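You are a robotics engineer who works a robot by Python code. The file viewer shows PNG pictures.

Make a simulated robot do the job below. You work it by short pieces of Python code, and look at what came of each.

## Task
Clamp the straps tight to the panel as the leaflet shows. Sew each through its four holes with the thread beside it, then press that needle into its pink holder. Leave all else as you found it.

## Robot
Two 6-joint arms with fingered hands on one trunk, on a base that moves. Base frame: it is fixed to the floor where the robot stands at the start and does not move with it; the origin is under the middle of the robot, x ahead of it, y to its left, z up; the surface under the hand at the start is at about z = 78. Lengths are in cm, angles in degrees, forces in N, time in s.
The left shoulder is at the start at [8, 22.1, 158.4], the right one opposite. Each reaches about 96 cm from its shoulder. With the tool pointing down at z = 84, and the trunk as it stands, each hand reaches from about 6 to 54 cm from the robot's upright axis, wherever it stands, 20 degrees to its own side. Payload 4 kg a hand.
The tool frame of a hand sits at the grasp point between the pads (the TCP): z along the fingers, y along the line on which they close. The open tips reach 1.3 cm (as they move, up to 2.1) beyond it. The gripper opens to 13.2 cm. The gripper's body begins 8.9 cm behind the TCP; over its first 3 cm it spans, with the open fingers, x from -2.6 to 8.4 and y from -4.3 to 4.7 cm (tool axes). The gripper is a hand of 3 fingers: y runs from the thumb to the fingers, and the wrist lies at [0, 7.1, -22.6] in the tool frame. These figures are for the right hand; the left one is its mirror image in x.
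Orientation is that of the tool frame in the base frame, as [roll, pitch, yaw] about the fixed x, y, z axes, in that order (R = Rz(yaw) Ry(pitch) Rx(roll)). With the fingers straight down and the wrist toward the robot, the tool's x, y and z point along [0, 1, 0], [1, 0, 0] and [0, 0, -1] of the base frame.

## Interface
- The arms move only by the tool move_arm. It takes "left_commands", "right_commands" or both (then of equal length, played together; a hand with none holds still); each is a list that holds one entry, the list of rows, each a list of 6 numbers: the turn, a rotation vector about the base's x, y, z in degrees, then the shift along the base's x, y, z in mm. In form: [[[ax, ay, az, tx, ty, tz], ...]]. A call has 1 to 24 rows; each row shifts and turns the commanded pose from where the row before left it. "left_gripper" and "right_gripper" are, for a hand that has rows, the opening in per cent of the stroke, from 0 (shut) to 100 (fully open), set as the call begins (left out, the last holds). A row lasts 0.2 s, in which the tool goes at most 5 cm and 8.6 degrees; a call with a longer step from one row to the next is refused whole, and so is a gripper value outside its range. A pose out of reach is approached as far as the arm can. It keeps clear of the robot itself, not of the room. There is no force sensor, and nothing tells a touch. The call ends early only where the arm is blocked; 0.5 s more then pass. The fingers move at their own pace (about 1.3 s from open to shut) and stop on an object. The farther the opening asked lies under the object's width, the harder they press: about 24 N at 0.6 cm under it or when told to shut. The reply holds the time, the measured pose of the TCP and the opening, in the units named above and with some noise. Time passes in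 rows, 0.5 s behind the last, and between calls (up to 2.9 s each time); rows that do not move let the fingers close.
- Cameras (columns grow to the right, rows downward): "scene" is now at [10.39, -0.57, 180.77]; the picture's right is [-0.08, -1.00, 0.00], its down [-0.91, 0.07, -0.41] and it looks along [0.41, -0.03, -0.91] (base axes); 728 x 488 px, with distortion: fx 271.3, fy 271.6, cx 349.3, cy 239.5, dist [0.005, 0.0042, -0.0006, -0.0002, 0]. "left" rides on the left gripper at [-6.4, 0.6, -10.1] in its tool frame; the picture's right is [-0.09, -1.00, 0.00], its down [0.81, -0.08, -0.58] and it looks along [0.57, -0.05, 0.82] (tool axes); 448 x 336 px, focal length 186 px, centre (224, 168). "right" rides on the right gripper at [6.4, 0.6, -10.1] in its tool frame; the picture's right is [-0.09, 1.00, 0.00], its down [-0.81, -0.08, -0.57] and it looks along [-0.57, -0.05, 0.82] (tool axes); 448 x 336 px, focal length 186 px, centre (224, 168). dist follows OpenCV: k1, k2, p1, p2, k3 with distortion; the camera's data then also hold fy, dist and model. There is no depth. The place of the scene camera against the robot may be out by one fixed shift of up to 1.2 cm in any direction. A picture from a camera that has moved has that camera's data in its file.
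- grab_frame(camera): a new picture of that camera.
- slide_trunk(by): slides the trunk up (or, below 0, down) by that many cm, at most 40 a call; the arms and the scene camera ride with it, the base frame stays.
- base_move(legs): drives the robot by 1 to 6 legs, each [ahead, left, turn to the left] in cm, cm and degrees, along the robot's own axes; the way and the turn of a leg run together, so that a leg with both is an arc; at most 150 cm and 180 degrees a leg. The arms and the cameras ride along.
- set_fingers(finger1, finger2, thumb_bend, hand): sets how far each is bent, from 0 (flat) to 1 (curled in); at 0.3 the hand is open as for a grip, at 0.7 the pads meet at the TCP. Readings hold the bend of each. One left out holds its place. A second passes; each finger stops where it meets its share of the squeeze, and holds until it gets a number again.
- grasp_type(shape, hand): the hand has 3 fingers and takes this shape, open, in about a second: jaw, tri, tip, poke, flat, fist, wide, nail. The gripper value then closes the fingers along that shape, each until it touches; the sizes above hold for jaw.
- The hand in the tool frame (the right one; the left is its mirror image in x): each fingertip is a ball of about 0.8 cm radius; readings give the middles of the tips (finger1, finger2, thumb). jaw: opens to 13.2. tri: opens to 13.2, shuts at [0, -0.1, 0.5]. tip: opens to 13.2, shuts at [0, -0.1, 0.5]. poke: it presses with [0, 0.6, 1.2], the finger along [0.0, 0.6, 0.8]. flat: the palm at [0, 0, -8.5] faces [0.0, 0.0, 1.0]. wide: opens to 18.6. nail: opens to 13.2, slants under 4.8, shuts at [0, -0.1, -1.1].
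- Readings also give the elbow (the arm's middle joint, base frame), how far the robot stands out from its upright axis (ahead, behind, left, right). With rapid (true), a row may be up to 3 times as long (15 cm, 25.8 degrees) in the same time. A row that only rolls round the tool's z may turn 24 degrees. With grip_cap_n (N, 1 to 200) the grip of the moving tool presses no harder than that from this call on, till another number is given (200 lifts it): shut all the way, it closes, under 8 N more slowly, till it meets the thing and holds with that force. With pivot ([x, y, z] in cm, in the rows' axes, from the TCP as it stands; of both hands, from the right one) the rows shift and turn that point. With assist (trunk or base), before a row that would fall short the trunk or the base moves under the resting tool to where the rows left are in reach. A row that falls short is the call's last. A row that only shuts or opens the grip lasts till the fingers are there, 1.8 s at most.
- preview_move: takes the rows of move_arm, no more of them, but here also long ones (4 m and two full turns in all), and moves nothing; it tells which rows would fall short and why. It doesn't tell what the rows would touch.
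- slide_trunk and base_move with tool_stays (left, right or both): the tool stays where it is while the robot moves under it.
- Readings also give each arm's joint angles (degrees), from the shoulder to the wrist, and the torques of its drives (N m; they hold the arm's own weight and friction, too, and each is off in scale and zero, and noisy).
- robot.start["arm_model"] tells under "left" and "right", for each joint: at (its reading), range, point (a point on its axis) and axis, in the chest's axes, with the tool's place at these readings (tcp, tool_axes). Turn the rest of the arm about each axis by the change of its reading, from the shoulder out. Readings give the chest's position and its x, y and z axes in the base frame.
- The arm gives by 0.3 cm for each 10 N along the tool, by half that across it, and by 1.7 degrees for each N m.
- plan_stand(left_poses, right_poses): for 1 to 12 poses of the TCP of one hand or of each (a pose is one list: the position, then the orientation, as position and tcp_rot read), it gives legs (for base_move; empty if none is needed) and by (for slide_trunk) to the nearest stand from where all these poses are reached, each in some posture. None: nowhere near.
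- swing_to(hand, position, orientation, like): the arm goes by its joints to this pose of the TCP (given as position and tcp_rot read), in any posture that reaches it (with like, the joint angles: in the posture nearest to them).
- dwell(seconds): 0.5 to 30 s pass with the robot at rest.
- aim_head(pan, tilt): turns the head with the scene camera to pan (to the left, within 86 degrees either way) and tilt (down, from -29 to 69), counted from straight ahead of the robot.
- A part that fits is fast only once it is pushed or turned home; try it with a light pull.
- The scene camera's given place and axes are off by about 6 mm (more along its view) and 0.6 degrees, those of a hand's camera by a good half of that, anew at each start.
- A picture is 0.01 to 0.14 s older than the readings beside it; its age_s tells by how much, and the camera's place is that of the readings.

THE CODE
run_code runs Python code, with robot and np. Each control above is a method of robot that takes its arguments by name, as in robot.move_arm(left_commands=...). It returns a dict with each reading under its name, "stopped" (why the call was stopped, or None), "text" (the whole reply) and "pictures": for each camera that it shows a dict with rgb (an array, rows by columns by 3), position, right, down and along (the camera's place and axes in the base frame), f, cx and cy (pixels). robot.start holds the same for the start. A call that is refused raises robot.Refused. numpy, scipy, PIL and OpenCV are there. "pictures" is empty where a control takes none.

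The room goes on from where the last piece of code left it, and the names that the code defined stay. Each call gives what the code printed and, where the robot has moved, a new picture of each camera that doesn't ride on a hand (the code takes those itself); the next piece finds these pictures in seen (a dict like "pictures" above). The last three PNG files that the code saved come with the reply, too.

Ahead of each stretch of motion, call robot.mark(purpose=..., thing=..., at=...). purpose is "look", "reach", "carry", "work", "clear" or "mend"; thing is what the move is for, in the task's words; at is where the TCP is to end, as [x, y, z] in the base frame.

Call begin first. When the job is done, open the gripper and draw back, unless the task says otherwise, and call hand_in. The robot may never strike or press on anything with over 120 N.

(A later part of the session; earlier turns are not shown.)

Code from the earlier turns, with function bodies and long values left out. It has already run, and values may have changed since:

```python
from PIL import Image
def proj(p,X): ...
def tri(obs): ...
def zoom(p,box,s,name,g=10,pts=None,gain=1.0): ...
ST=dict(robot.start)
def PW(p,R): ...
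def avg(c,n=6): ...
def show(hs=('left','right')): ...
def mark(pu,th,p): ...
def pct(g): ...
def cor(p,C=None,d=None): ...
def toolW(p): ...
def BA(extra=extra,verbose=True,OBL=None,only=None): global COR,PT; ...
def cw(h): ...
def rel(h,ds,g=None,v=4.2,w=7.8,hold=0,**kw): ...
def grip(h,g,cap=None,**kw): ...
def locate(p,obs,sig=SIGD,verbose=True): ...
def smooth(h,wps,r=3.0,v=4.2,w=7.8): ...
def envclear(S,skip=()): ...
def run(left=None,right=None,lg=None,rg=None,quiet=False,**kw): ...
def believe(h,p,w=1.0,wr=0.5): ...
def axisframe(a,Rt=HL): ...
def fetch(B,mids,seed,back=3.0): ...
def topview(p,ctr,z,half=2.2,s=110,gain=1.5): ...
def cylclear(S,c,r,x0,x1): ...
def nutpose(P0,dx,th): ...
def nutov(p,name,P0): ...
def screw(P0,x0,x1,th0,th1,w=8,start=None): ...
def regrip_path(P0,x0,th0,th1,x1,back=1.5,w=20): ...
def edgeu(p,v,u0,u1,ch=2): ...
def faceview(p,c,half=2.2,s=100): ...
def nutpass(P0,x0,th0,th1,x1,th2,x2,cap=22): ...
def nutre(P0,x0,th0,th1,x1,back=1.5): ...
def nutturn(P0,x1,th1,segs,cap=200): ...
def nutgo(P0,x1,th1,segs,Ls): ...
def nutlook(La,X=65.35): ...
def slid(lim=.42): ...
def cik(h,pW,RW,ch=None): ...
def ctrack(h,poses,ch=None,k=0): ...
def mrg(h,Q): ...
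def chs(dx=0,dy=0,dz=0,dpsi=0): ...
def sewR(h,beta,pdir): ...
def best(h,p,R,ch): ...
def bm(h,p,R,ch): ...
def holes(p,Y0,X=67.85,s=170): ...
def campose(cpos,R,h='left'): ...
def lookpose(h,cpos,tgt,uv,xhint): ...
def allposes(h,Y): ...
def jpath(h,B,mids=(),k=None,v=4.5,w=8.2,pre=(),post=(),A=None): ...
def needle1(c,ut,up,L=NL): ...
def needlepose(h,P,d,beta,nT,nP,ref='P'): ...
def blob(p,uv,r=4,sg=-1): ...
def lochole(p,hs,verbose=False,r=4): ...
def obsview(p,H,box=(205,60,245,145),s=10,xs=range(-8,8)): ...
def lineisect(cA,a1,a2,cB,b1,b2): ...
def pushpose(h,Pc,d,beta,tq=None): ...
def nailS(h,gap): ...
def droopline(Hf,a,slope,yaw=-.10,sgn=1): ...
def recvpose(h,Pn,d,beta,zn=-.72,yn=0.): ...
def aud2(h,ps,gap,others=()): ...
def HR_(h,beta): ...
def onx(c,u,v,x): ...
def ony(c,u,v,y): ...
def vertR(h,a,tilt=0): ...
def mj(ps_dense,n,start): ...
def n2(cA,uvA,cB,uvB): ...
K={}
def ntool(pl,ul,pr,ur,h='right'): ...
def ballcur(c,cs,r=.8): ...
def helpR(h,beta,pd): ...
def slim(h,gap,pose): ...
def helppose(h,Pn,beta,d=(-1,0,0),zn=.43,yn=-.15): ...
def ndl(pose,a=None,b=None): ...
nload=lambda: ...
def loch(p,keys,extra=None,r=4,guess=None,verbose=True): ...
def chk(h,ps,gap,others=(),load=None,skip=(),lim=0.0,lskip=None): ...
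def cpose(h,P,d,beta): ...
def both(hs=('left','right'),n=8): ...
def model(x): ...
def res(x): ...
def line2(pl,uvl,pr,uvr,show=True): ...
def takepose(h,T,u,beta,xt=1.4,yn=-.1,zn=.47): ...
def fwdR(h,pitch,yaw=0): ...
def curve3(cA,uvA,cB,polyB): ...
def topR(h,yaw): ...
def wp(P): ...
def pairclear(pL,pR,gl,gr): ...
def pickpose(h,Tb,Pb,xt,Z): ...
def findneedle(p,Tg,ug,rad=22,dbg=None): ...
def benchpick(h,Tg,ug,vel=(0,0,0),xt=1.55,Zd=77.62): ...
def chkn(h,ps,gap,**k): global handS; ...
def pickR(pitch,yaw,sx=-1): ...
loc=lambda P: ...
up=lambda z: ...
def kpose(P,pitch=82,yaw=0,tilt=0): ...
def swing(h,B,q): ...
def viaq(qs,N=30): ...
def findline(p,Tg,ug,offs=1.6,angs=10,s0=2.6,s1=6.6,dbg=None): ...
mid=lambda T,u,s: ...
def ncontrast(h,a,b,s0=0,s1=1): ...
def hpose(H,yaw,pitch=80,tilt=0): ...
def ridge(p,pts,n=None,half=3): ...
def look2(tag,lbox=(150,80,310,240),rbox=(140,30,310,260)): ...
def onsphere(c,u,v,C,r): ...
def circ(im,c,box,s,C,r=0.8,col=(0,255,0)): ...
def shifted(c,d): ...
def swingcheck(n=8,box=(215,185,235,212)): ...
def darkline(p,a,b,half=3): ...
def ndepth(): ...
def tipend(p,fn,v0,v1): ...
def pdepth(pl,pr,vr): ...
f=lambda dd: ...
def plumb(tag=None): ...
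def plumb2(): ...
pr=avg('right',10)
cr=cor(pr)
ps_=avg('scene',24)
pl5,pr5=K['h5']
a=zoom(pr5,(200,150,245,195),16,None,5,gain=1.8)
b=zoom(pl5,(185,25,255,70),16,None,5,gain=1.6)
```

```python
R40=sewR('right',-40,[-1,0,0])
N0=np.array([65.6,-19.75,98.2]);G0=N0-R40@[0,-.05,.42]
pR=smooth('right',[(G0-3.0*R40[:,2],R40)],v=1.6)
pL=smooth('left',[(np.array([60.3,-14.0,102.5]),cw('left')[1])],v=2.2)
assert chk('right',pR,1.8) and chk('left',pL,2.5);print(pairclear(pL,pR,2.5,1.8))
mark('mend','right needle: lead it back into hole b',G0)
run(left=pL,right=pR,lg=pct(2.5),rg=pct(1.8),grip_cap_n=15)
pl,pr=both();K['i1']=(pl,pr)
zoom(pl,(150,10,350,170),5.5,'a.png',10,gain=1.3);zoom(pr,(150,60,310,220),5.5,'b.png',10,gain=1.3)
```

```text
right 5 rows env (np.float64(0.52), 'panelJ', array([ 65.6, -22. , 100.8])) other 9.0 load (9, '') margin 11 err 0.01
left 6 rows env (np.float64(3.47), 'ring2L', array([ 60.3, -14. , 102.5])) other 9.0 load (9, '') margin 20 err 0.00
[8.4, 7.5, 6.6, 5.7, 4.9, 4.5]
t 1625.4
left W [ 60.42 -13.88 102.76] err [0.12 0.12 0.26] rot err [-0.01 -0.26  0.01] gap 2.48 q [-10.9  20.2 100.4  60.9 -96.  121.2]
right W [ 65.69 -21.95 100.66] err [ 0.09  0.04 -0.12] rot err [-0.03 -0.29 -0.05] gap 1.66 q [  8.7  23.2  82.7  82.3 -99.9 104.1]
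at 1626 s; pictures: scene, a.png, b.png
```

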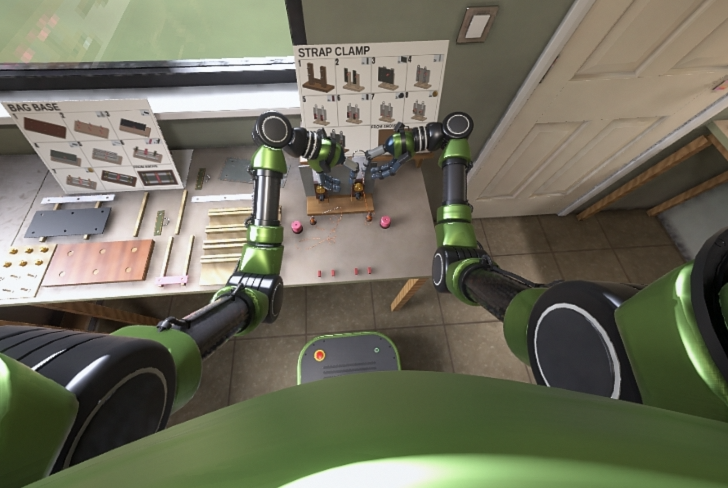

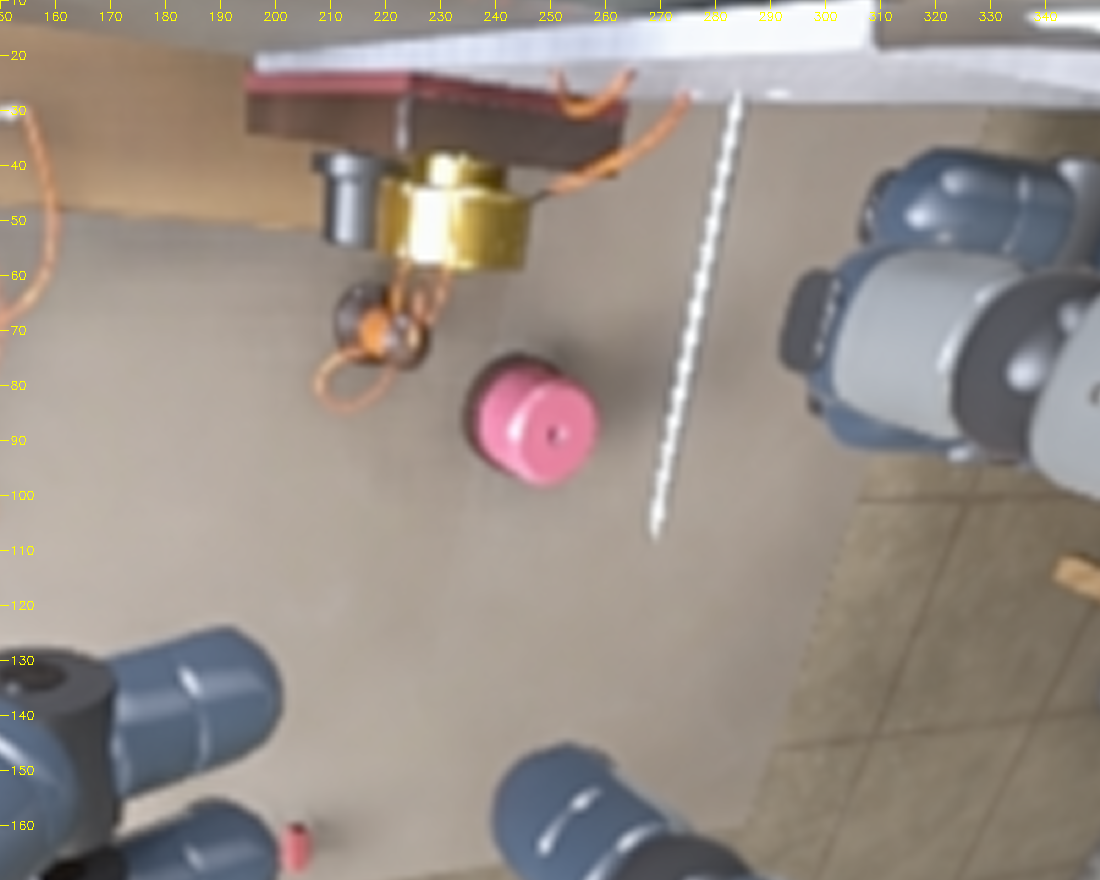

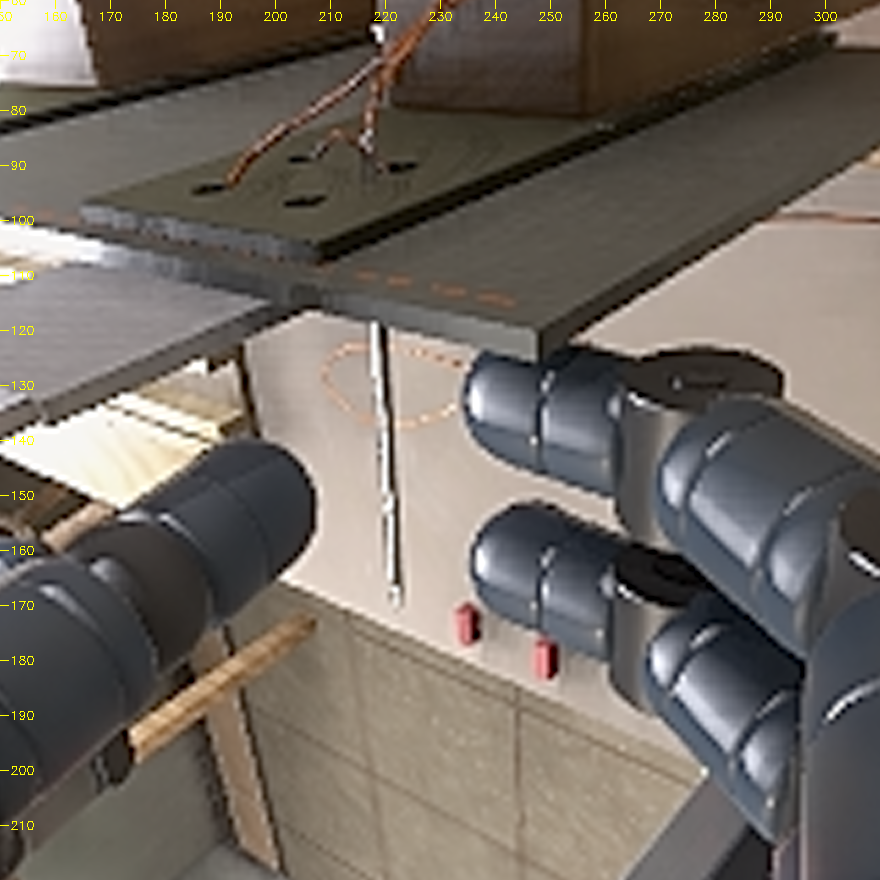

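```python
o=loch(pr,['bRb'],guess=[(205.5,96.5)],r=3,extra={'bRa':(188.3,94.2),'bRd':(222.8,90.3),'bRc':(205,88.8),'RpF_R':(256,80.8),'RsR':(207,104),'RsL':(164.5,97.3)})
pl['d']=np.zeros(6);print({k:proj(cor(pl),PT[k]).round(1) for k in ('sRa','sRb','sRc','sRd','RuT','RlT','hR')})
locate(pl,{'sRb':(291.3,27),'sRd':(274,26.8),'hR':(251.2,88.8),'RuT':(234,58.3),'RlT':(214,54.3)})
cl,cr=cor(pl),cor(pr)
print('back exit',onx(cr,217.3,92,68.73),'front exit',onx(cl,284.2,26.8,67.88))
P,u=line2(pl,[(284,28),(269.2,107)],pr,[(218.7,120),(221.9,169)]);print(P,u)
Q,e=tri([(cl,269,108.5),(cr,221.9,170.3)]);print(Q,e,toolW(pr)[0])
```

```text
locate [-0.04  0.06  0.12 -0.14  0.12 -0.04] res px [-0.5  0.1 -0.1  0.1 -1.   0.2  0.3 -0.2  2.8  1.2 -0.6 -0.1  0.4 -0.8]
{'sRa': array([262.9,  23.5]), 'sRb': array([285.8,  27.1]), 'sRc': array([249.8,  23.9]), 'sRd': array([271. ,  27.1]), 'RuT': array([231.4,  57.6]), 'RlT': array([214.5,  52.3]), 'hR': array([249.9,  90.5])}
locate [-0.01  0.14 -0.24 -0.04  0.03 -0.05] res px [-1.7  0.1  0.3  0.3 -0.1  1.9 -0.4 -0.5  2.2 -1.9]
back exit [ 68.73 -19.44  97.91] front exit [ 67.88 -19.25  98.81]
line [ 68.3  -19.66  98.23] [ 1.    0.   -0.07]
  left [array([-1.2 , -4.06,  5.79]), array([ 0.  , -4.09,  5.71]), array([ 1.2 , -4.13,  5.63])]
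  right [array([-1.2 , -0.25,  3.18]), array([ 0.  , -0.2 ,  3.25]), array([ 1.2 , -0.15,  3.32])]
[ 68.3  -19.66  98.23] [ 1.    0.   -0.07]
[ 62.22 -19.69  98.68] [[0.3, 0.8], [0.0, -0.8]] [ 65.64 -21.9  100.77]
at 1626 s; pictures: none, as the robot has not moved
```

```python
believe('right',pr)
un=-u/np.linalg.norm(u)
G=helppose('right',P+u*(65.78-P[0])/u[0],-40,d=un,zn=.40,yn=-.05)
print(envclear(slim('right',1.4,G)))
pR=smooth('right',[G],v=0.9)
assert chk('right',pR,1.4,lim=-0.05)
run(right=pR+[pR[-1]],rg=pct(1.4))
pl,pr=both();K['i2']=(pl,pr)
zoom(pl,(220,10,330,125),8,'a.png',10,gain=1.3);zoom(pr,(170,95,270,205),8,'b.png',10,gain=1.3);print(ST['right_fingertips'])
```

```text
(np.float64(0.16854704989693958), 'strapR')
right 5 rows env (np.float64(0.17), 'strapR', array([ 65.8, -20. ,  98.7])) other 9.0 load (9, '') margin 15 err 0.01
t 1629.9
right W [ 65.86 -20.03  98.6 ] err [ 0.06 -0.07 -0.07] rot err [ 0.25 -0.38 -0.02] gap 1.28 q [  6.6  24.1  77.6  81.7 -98.  104. ]
[[1.17, 1.57, 0.52], [-1.18, 1.53, 0.51], [-0.08, -1.58, 0.5]]
at 1630 s; pictures: scene, a.png, b.png
```

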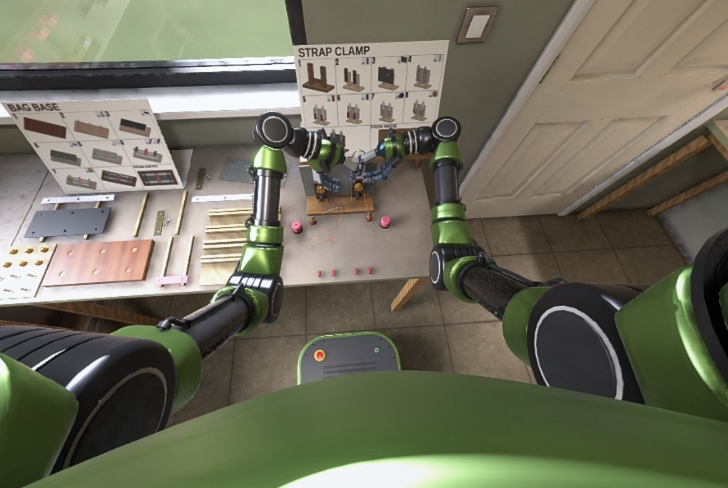

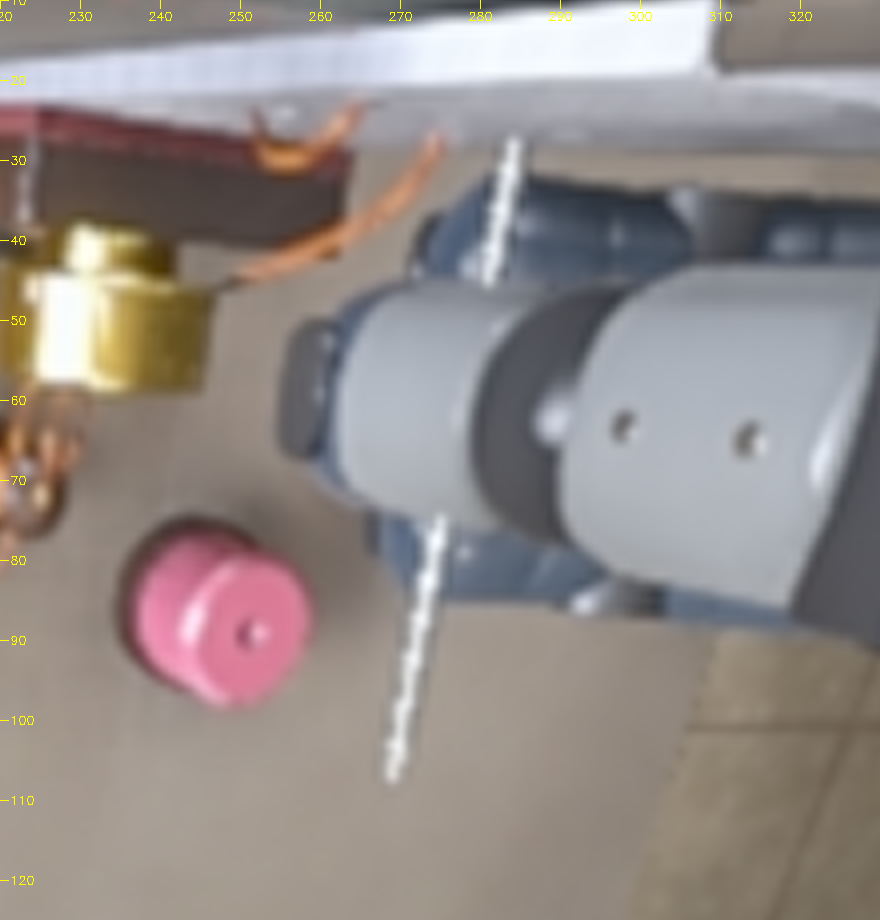

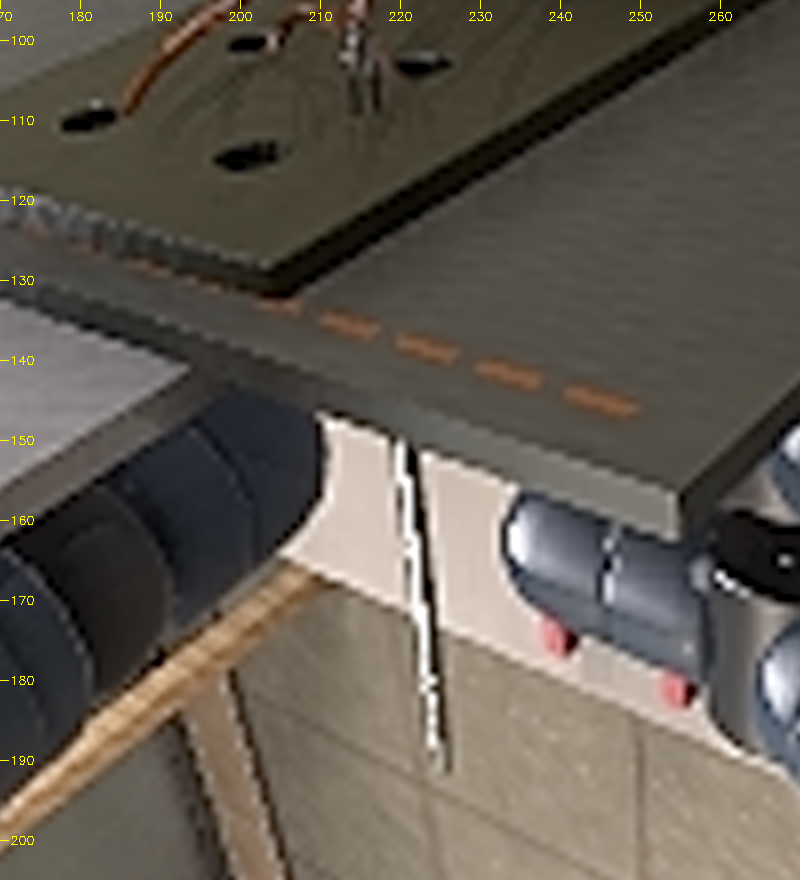

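```python
o=loch(pr,['bRb'],guess=[(201,114.5)],r=3,extra={'bRa':(181.3,109.8),'bRd':(223,103.2),'bRc':(201.3,100.4),'RsR':(204,129.5)})
pl['d']=K['i1'][0]['d'].copy();cl,cr=cor(pl),cor(pr);t,R=toolW(pr);print(t)
P2,u2=line2(pl,[(284.2,28),(269,107)],pr,[(220.6,151),(224.9,190)])
tips=t+np.array(ST['right_fingertips'])@R.T
a=zoom(pl,(240,20,320,115),10,None,10,gain=1.3)
for C in tips: circ(a,cl,(240,20),10,C)
Image.fromarray(a).save('a.png');print('back exit',onx(cr,215.7,108.5,68.73))
```

```text
locate [-0.04  0.15  0.01 -0.1   0.07  0.12] res px [ 0.3  0.2  0.4  0.3 -0.9  0.6  1.1 -0.1 -1.1 -1. ]
[ 65.81 -19.88  98.61]
line [ 68.3  -19.65  98.24] [ 1.   -0.01 -0.07]
  left [array([-1.2 , -4.02,  5.75]), array([ 0.  , -4.05,  5.67]), array([ 1.2 , -4.08,  5.59])]
  right [array([-1.2 , -0.06,  0.32]), array([ 0.  , -0.05,  0.31]), array([ 1.2 , -0.04,  0.31])]
back exit [ 68.73 -19.61  98.18]
at 1630 s; pictures: a.png
```

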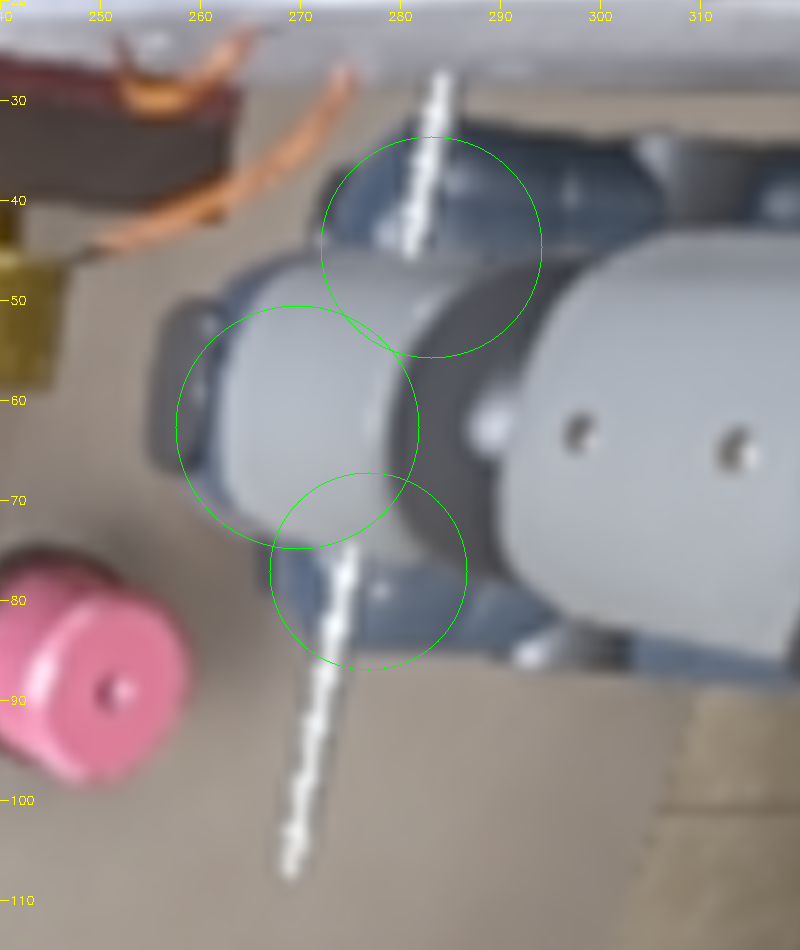

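```python
believe('right',pr)
grip('right',0,cap=15)
pl,pr=both(n=3);a=zoom(pr,(170,85,270,205),6,None,10,gain=1.4)
ok=ST['right_fingertips'][1][1]>0.55 and ST['right_fingertips'][2][1]<-0.55;print(ok)
if ok:
    rel('right',[(0,0.03,0.75),(0,0.2,0.25)],v=0.22,hold=1);print(ST['right_fingertips'])
pl,pr=both(n=8);K['i3']=(pl,pr)
Image.fromarray(np.hstack([a,zoom(pr,(170,85,270,205),6,None,10,gain=1.4)])).save('b.png');zoom(pl,(220,10,330,125),7,'a.png',10,gain=1.3)
```

```text
t 1634.2 gap 0.01 [[1.17, 0.52, 0.47], [-1.16, 0.62, 0.39], [-0.01, -0.55, 0.32]] [0.71, 0.71, 0.71]
False
at 1635 s; pictures: scene, b.png, a.png
```

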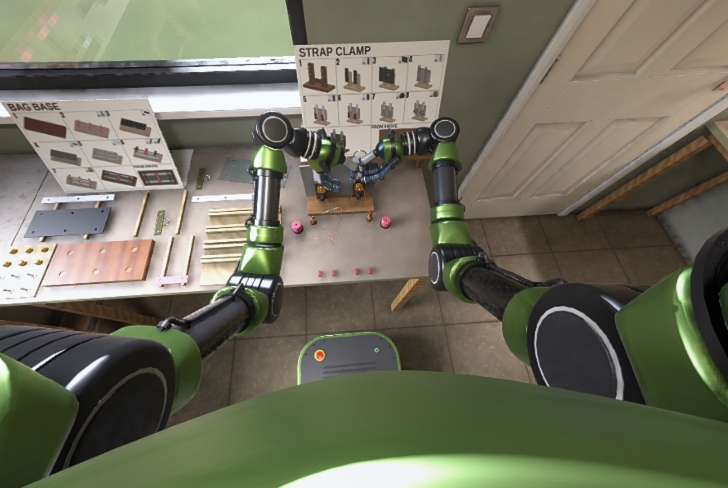

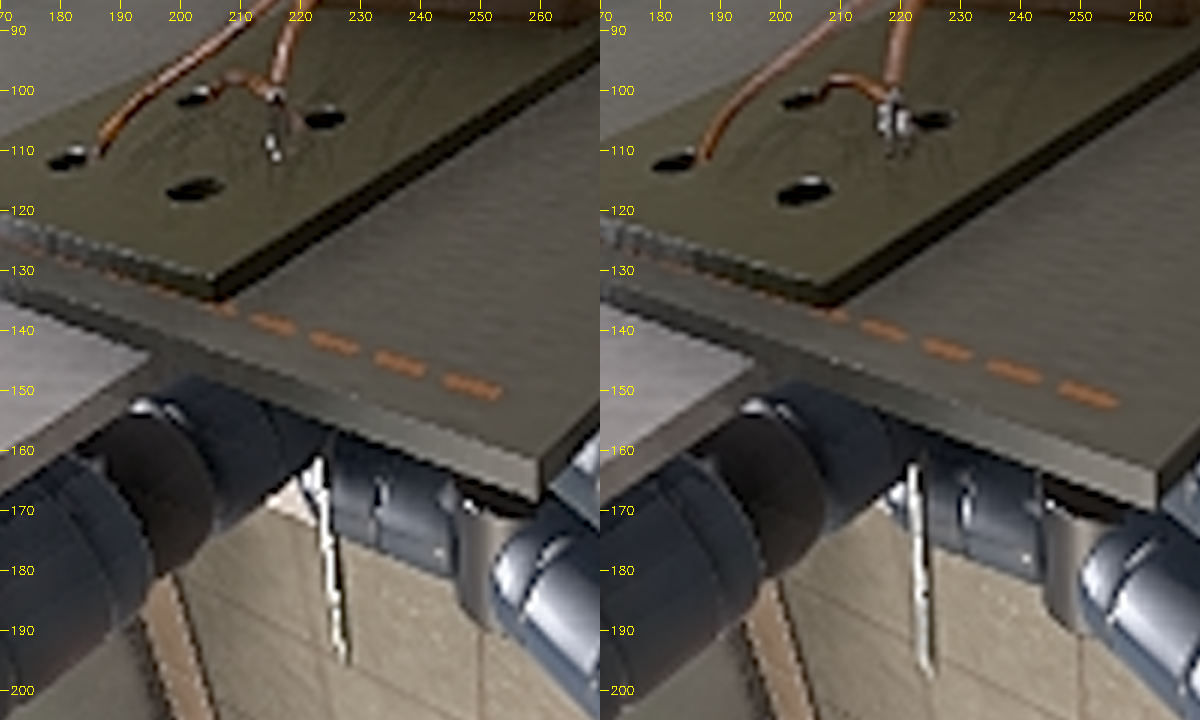

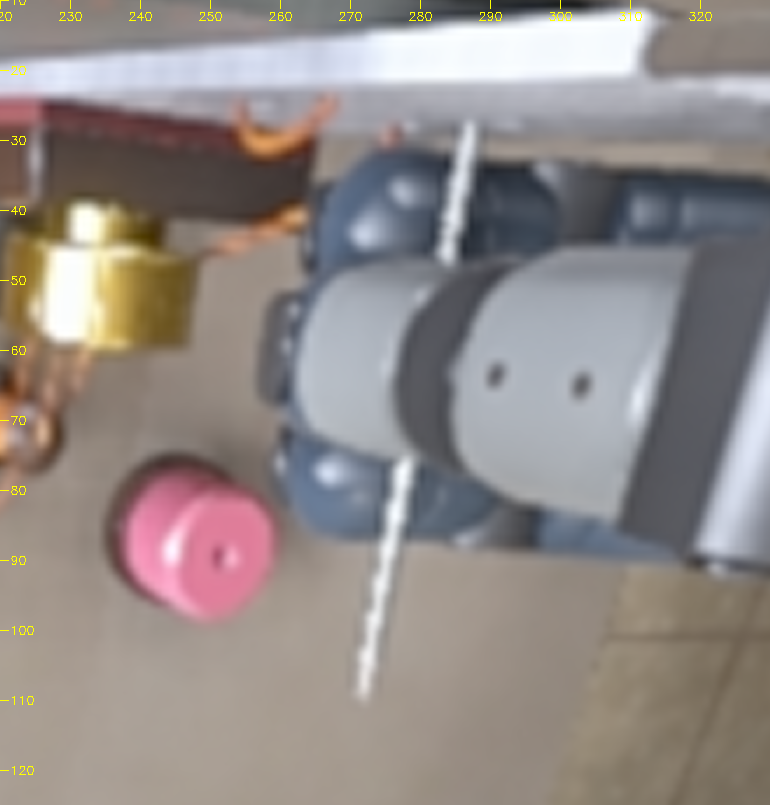

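```python
grip('right',1.4,cap=15)
p,R=cw('right');run(right=[PW(p-0.2*R[:,2],R)]*2,quiet=True)
pl,pr=both(n=10);K['i4']=(pl,pr)
a=zoom(pr,(170,85,270,205),7,None,10,gain=1.4);b=zoom(pl,(220,10,320,130),7,None,10,gain=1.3);Image.fromarray(np.hstack([a,b])).save('a.png')
```

```text
t 1638.7 gap 1.4 [[1.2, 1.5, 0.48], [-1.21, 1.52, 0.5], [-0.05, -1.64, 0.35]] [0.66, 0.66, 0.66]
at 1640 s; pictures: scene, a.png
```

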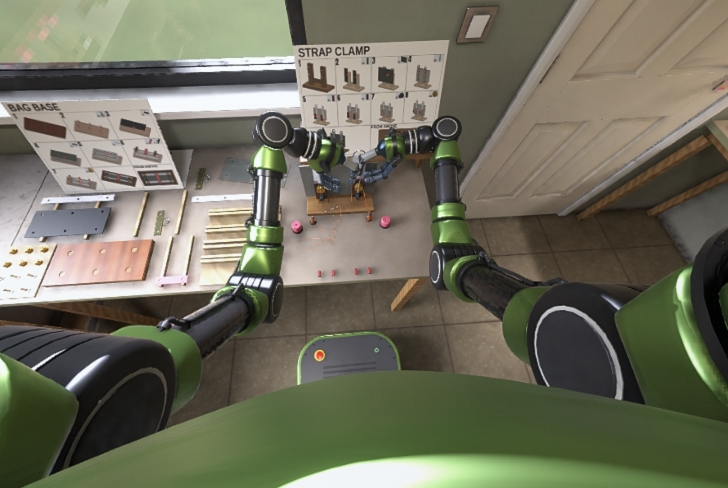

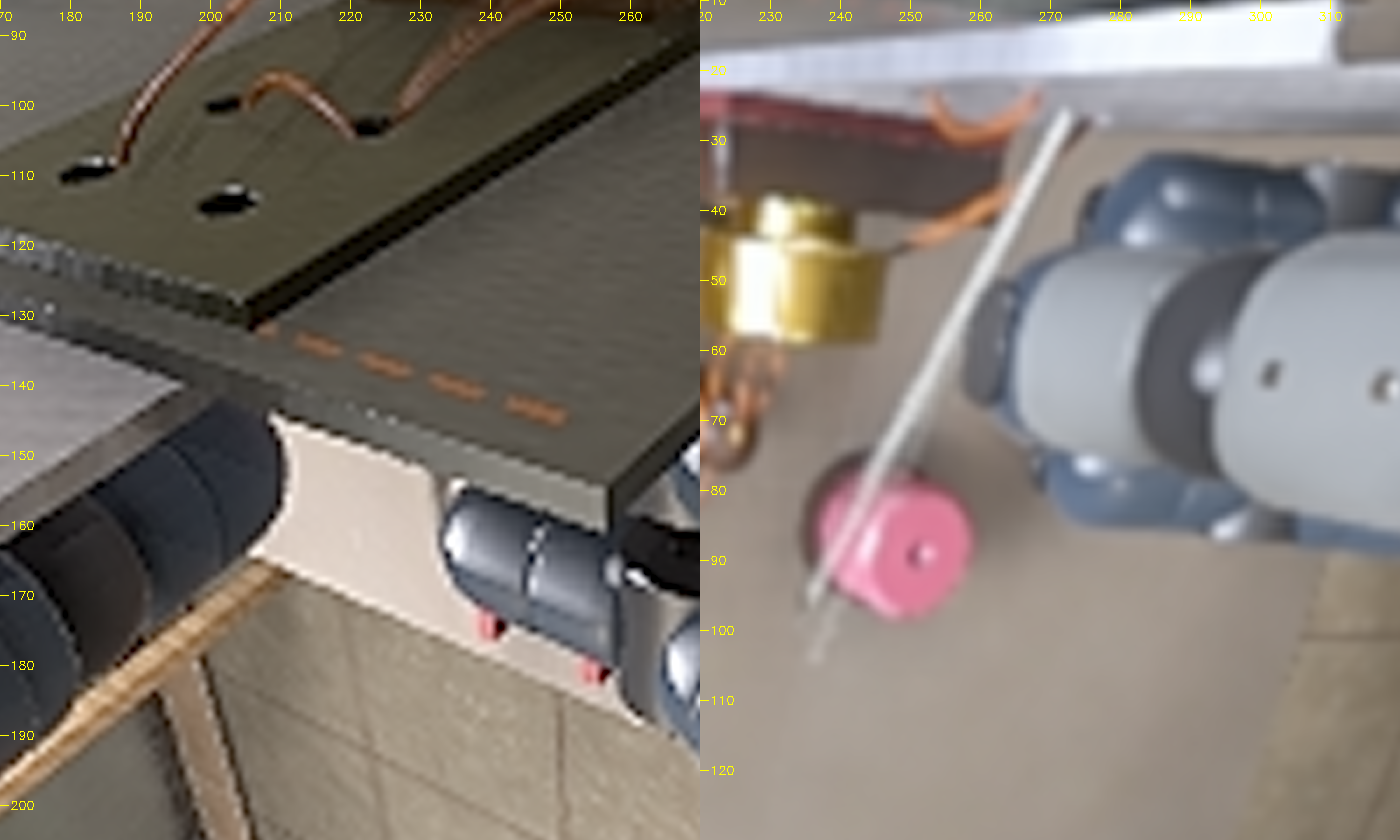

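```python
pl,pr=both(n=3);K['i5']=(pl,pr)
a=zoom(pr,(150,40,330,220),5,None,10,gain=1.4);b=zoom(pl,(150,0,320,180),5,None,10,gain=1.3);Image.fromarray(np.hstack([a,b])).save('a.png')
```

```text
at 1643 s; pictures: a.png
```

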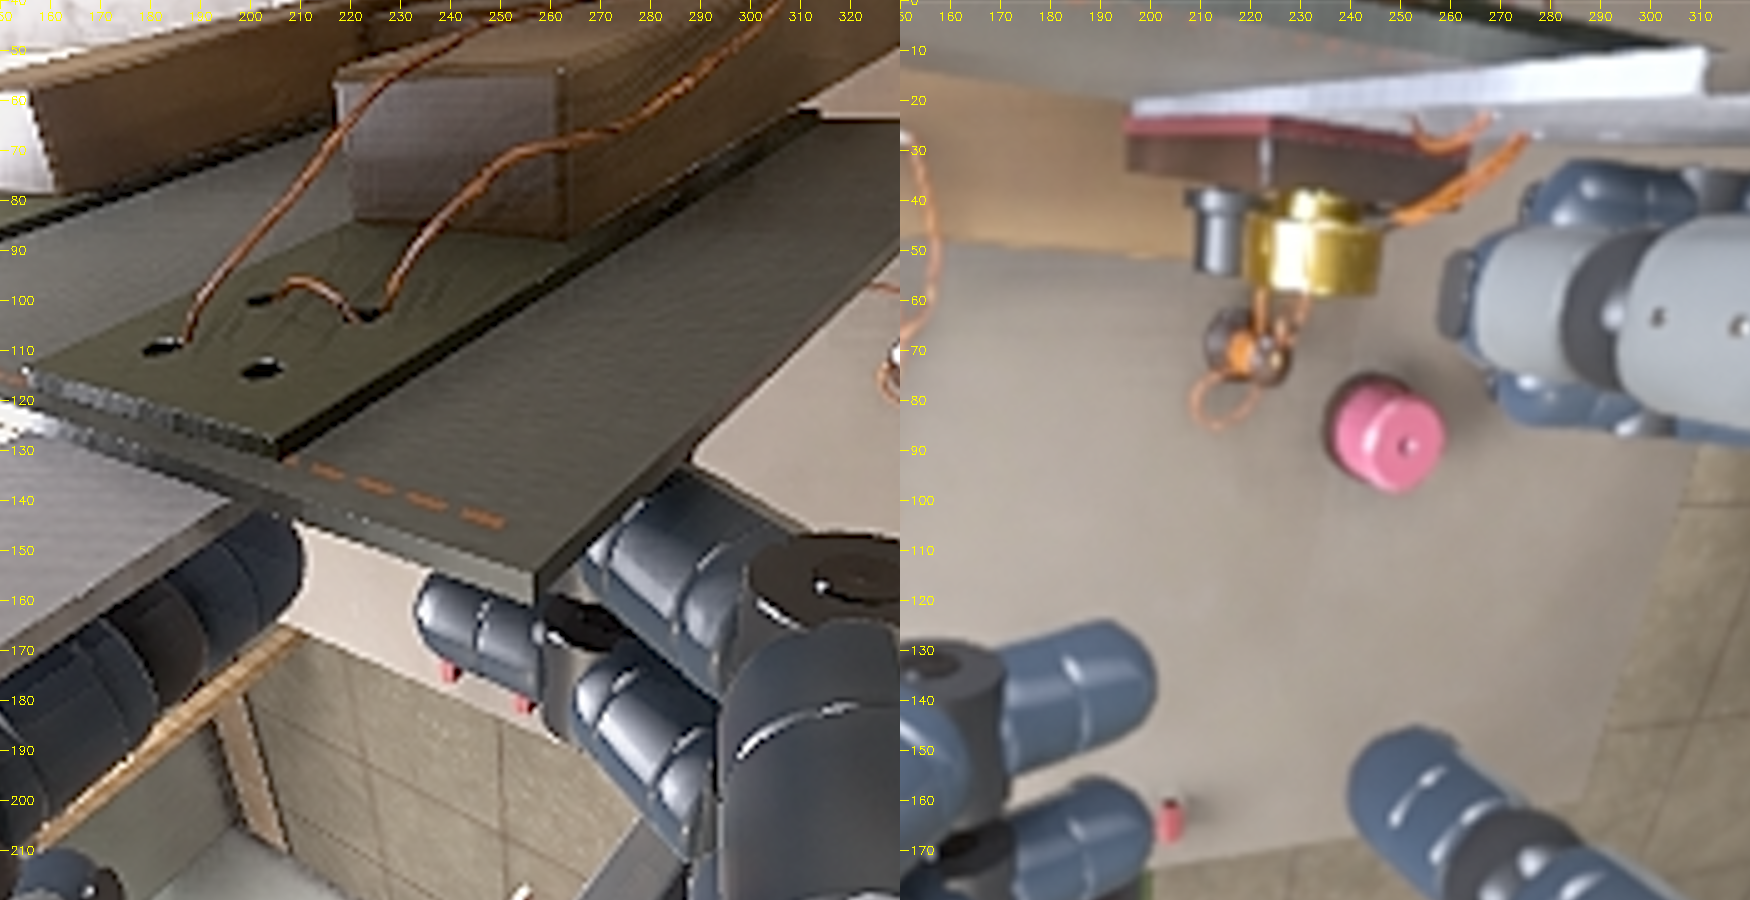

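```python
import inspect
pl,pr=both(n=6); ps=avg('scene',6)
K['s0l'],K['s0r'],K['s0s']=pl,pr,ps
zoom(pl,(0,0,448,336),2.6,'a.png',g=20,gain=1.5)
zoom(pr,(0,0,448,336),2.6,'b.png',g=20,gain=1.2)
c=proj(ps,np.array([[66,-19,92]]))[0];print(c)
zoom(ps,(c[0]-70,c[1]-60,c[0]+70,c[1]+60),8,'c.png',g=10)
show(['left','right'])
```

```text
[301.18 181.88]
left W [ 60.3  -13.81 102.76] err [-0.    0.19  0.26] rot err [ 0.05 -0.2  -0.02] gap 2.48 q [-10.9  20.2 100.5  60.8 -96.  121.2]
right W [ 65.92 -20.14  98.8 ] err [ 0.1  -0.13  0.03] rot err [ 0.12 -0.17  0.03] gap 1.36 q [  6.7  24.2  77.8  81.7 -98.1 104.3]
at 1648 s; pictures: a.png, b.png, c.png
```

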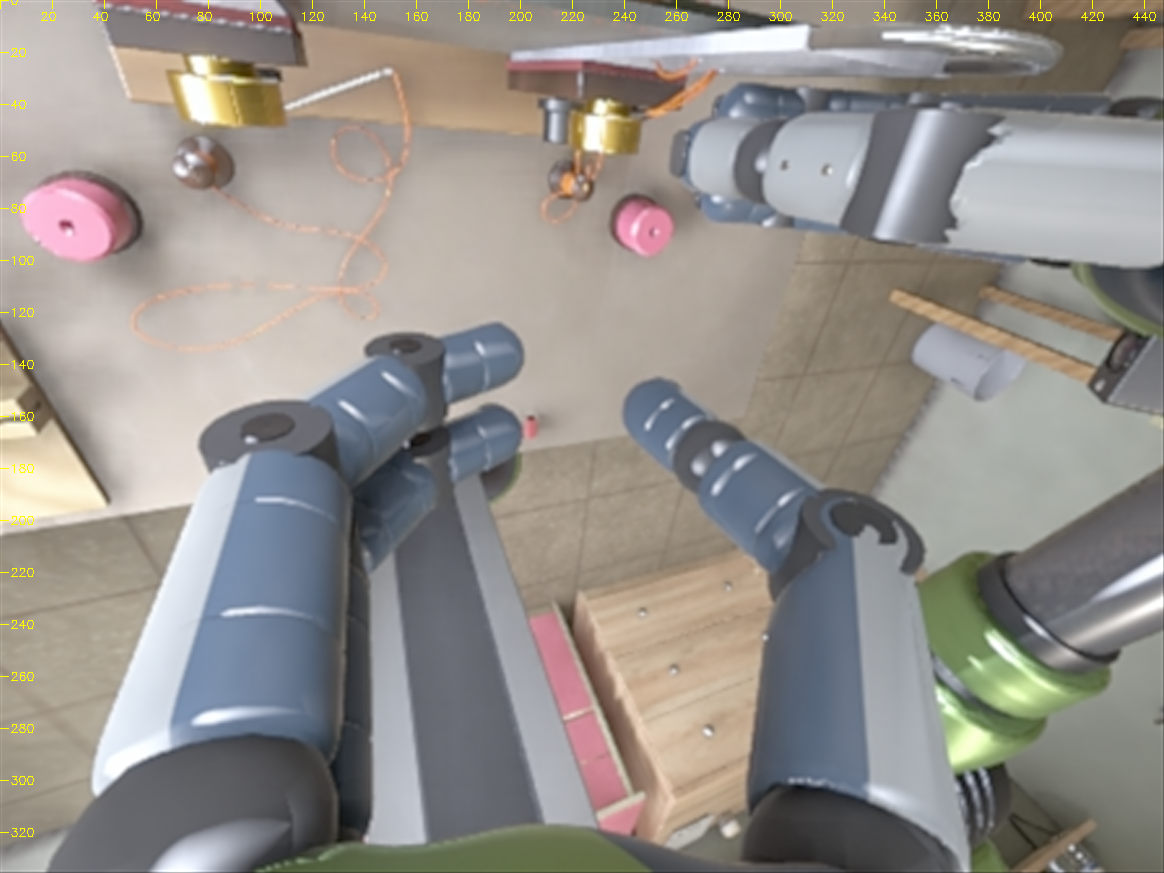

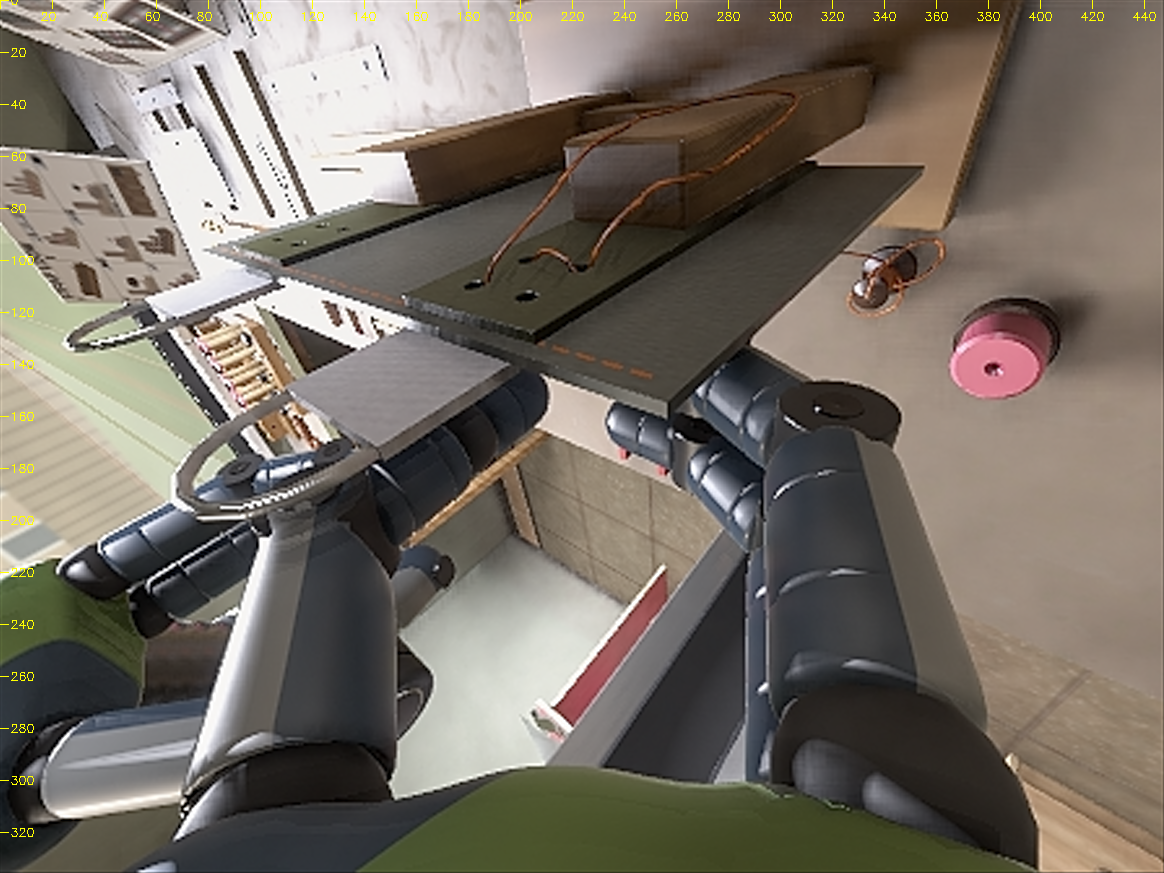

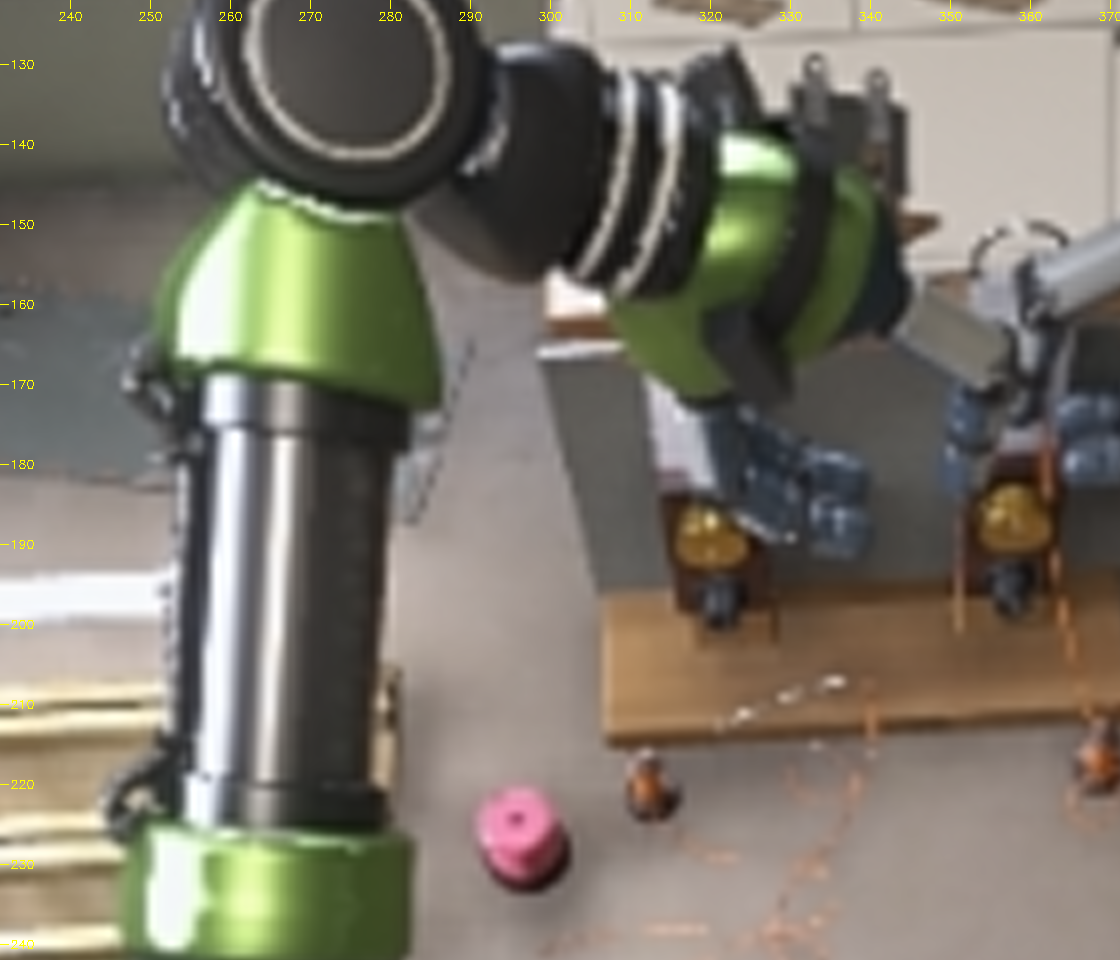

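```python
ps=avg('scene',12);K['s0s']=ps
zoom(ps,(335,160,385,235),14,'c.png',g=10,gain=1.3)
zoom(pl,(190,10,290,100),11,'a.png',g=10,gain=1.5)
zoom(pr,(170,10,380,140),5.5,'b.png',g=10,gain=1.5)
```

```text
at 1651 s; pictures: c.png, a.png, b.png
```

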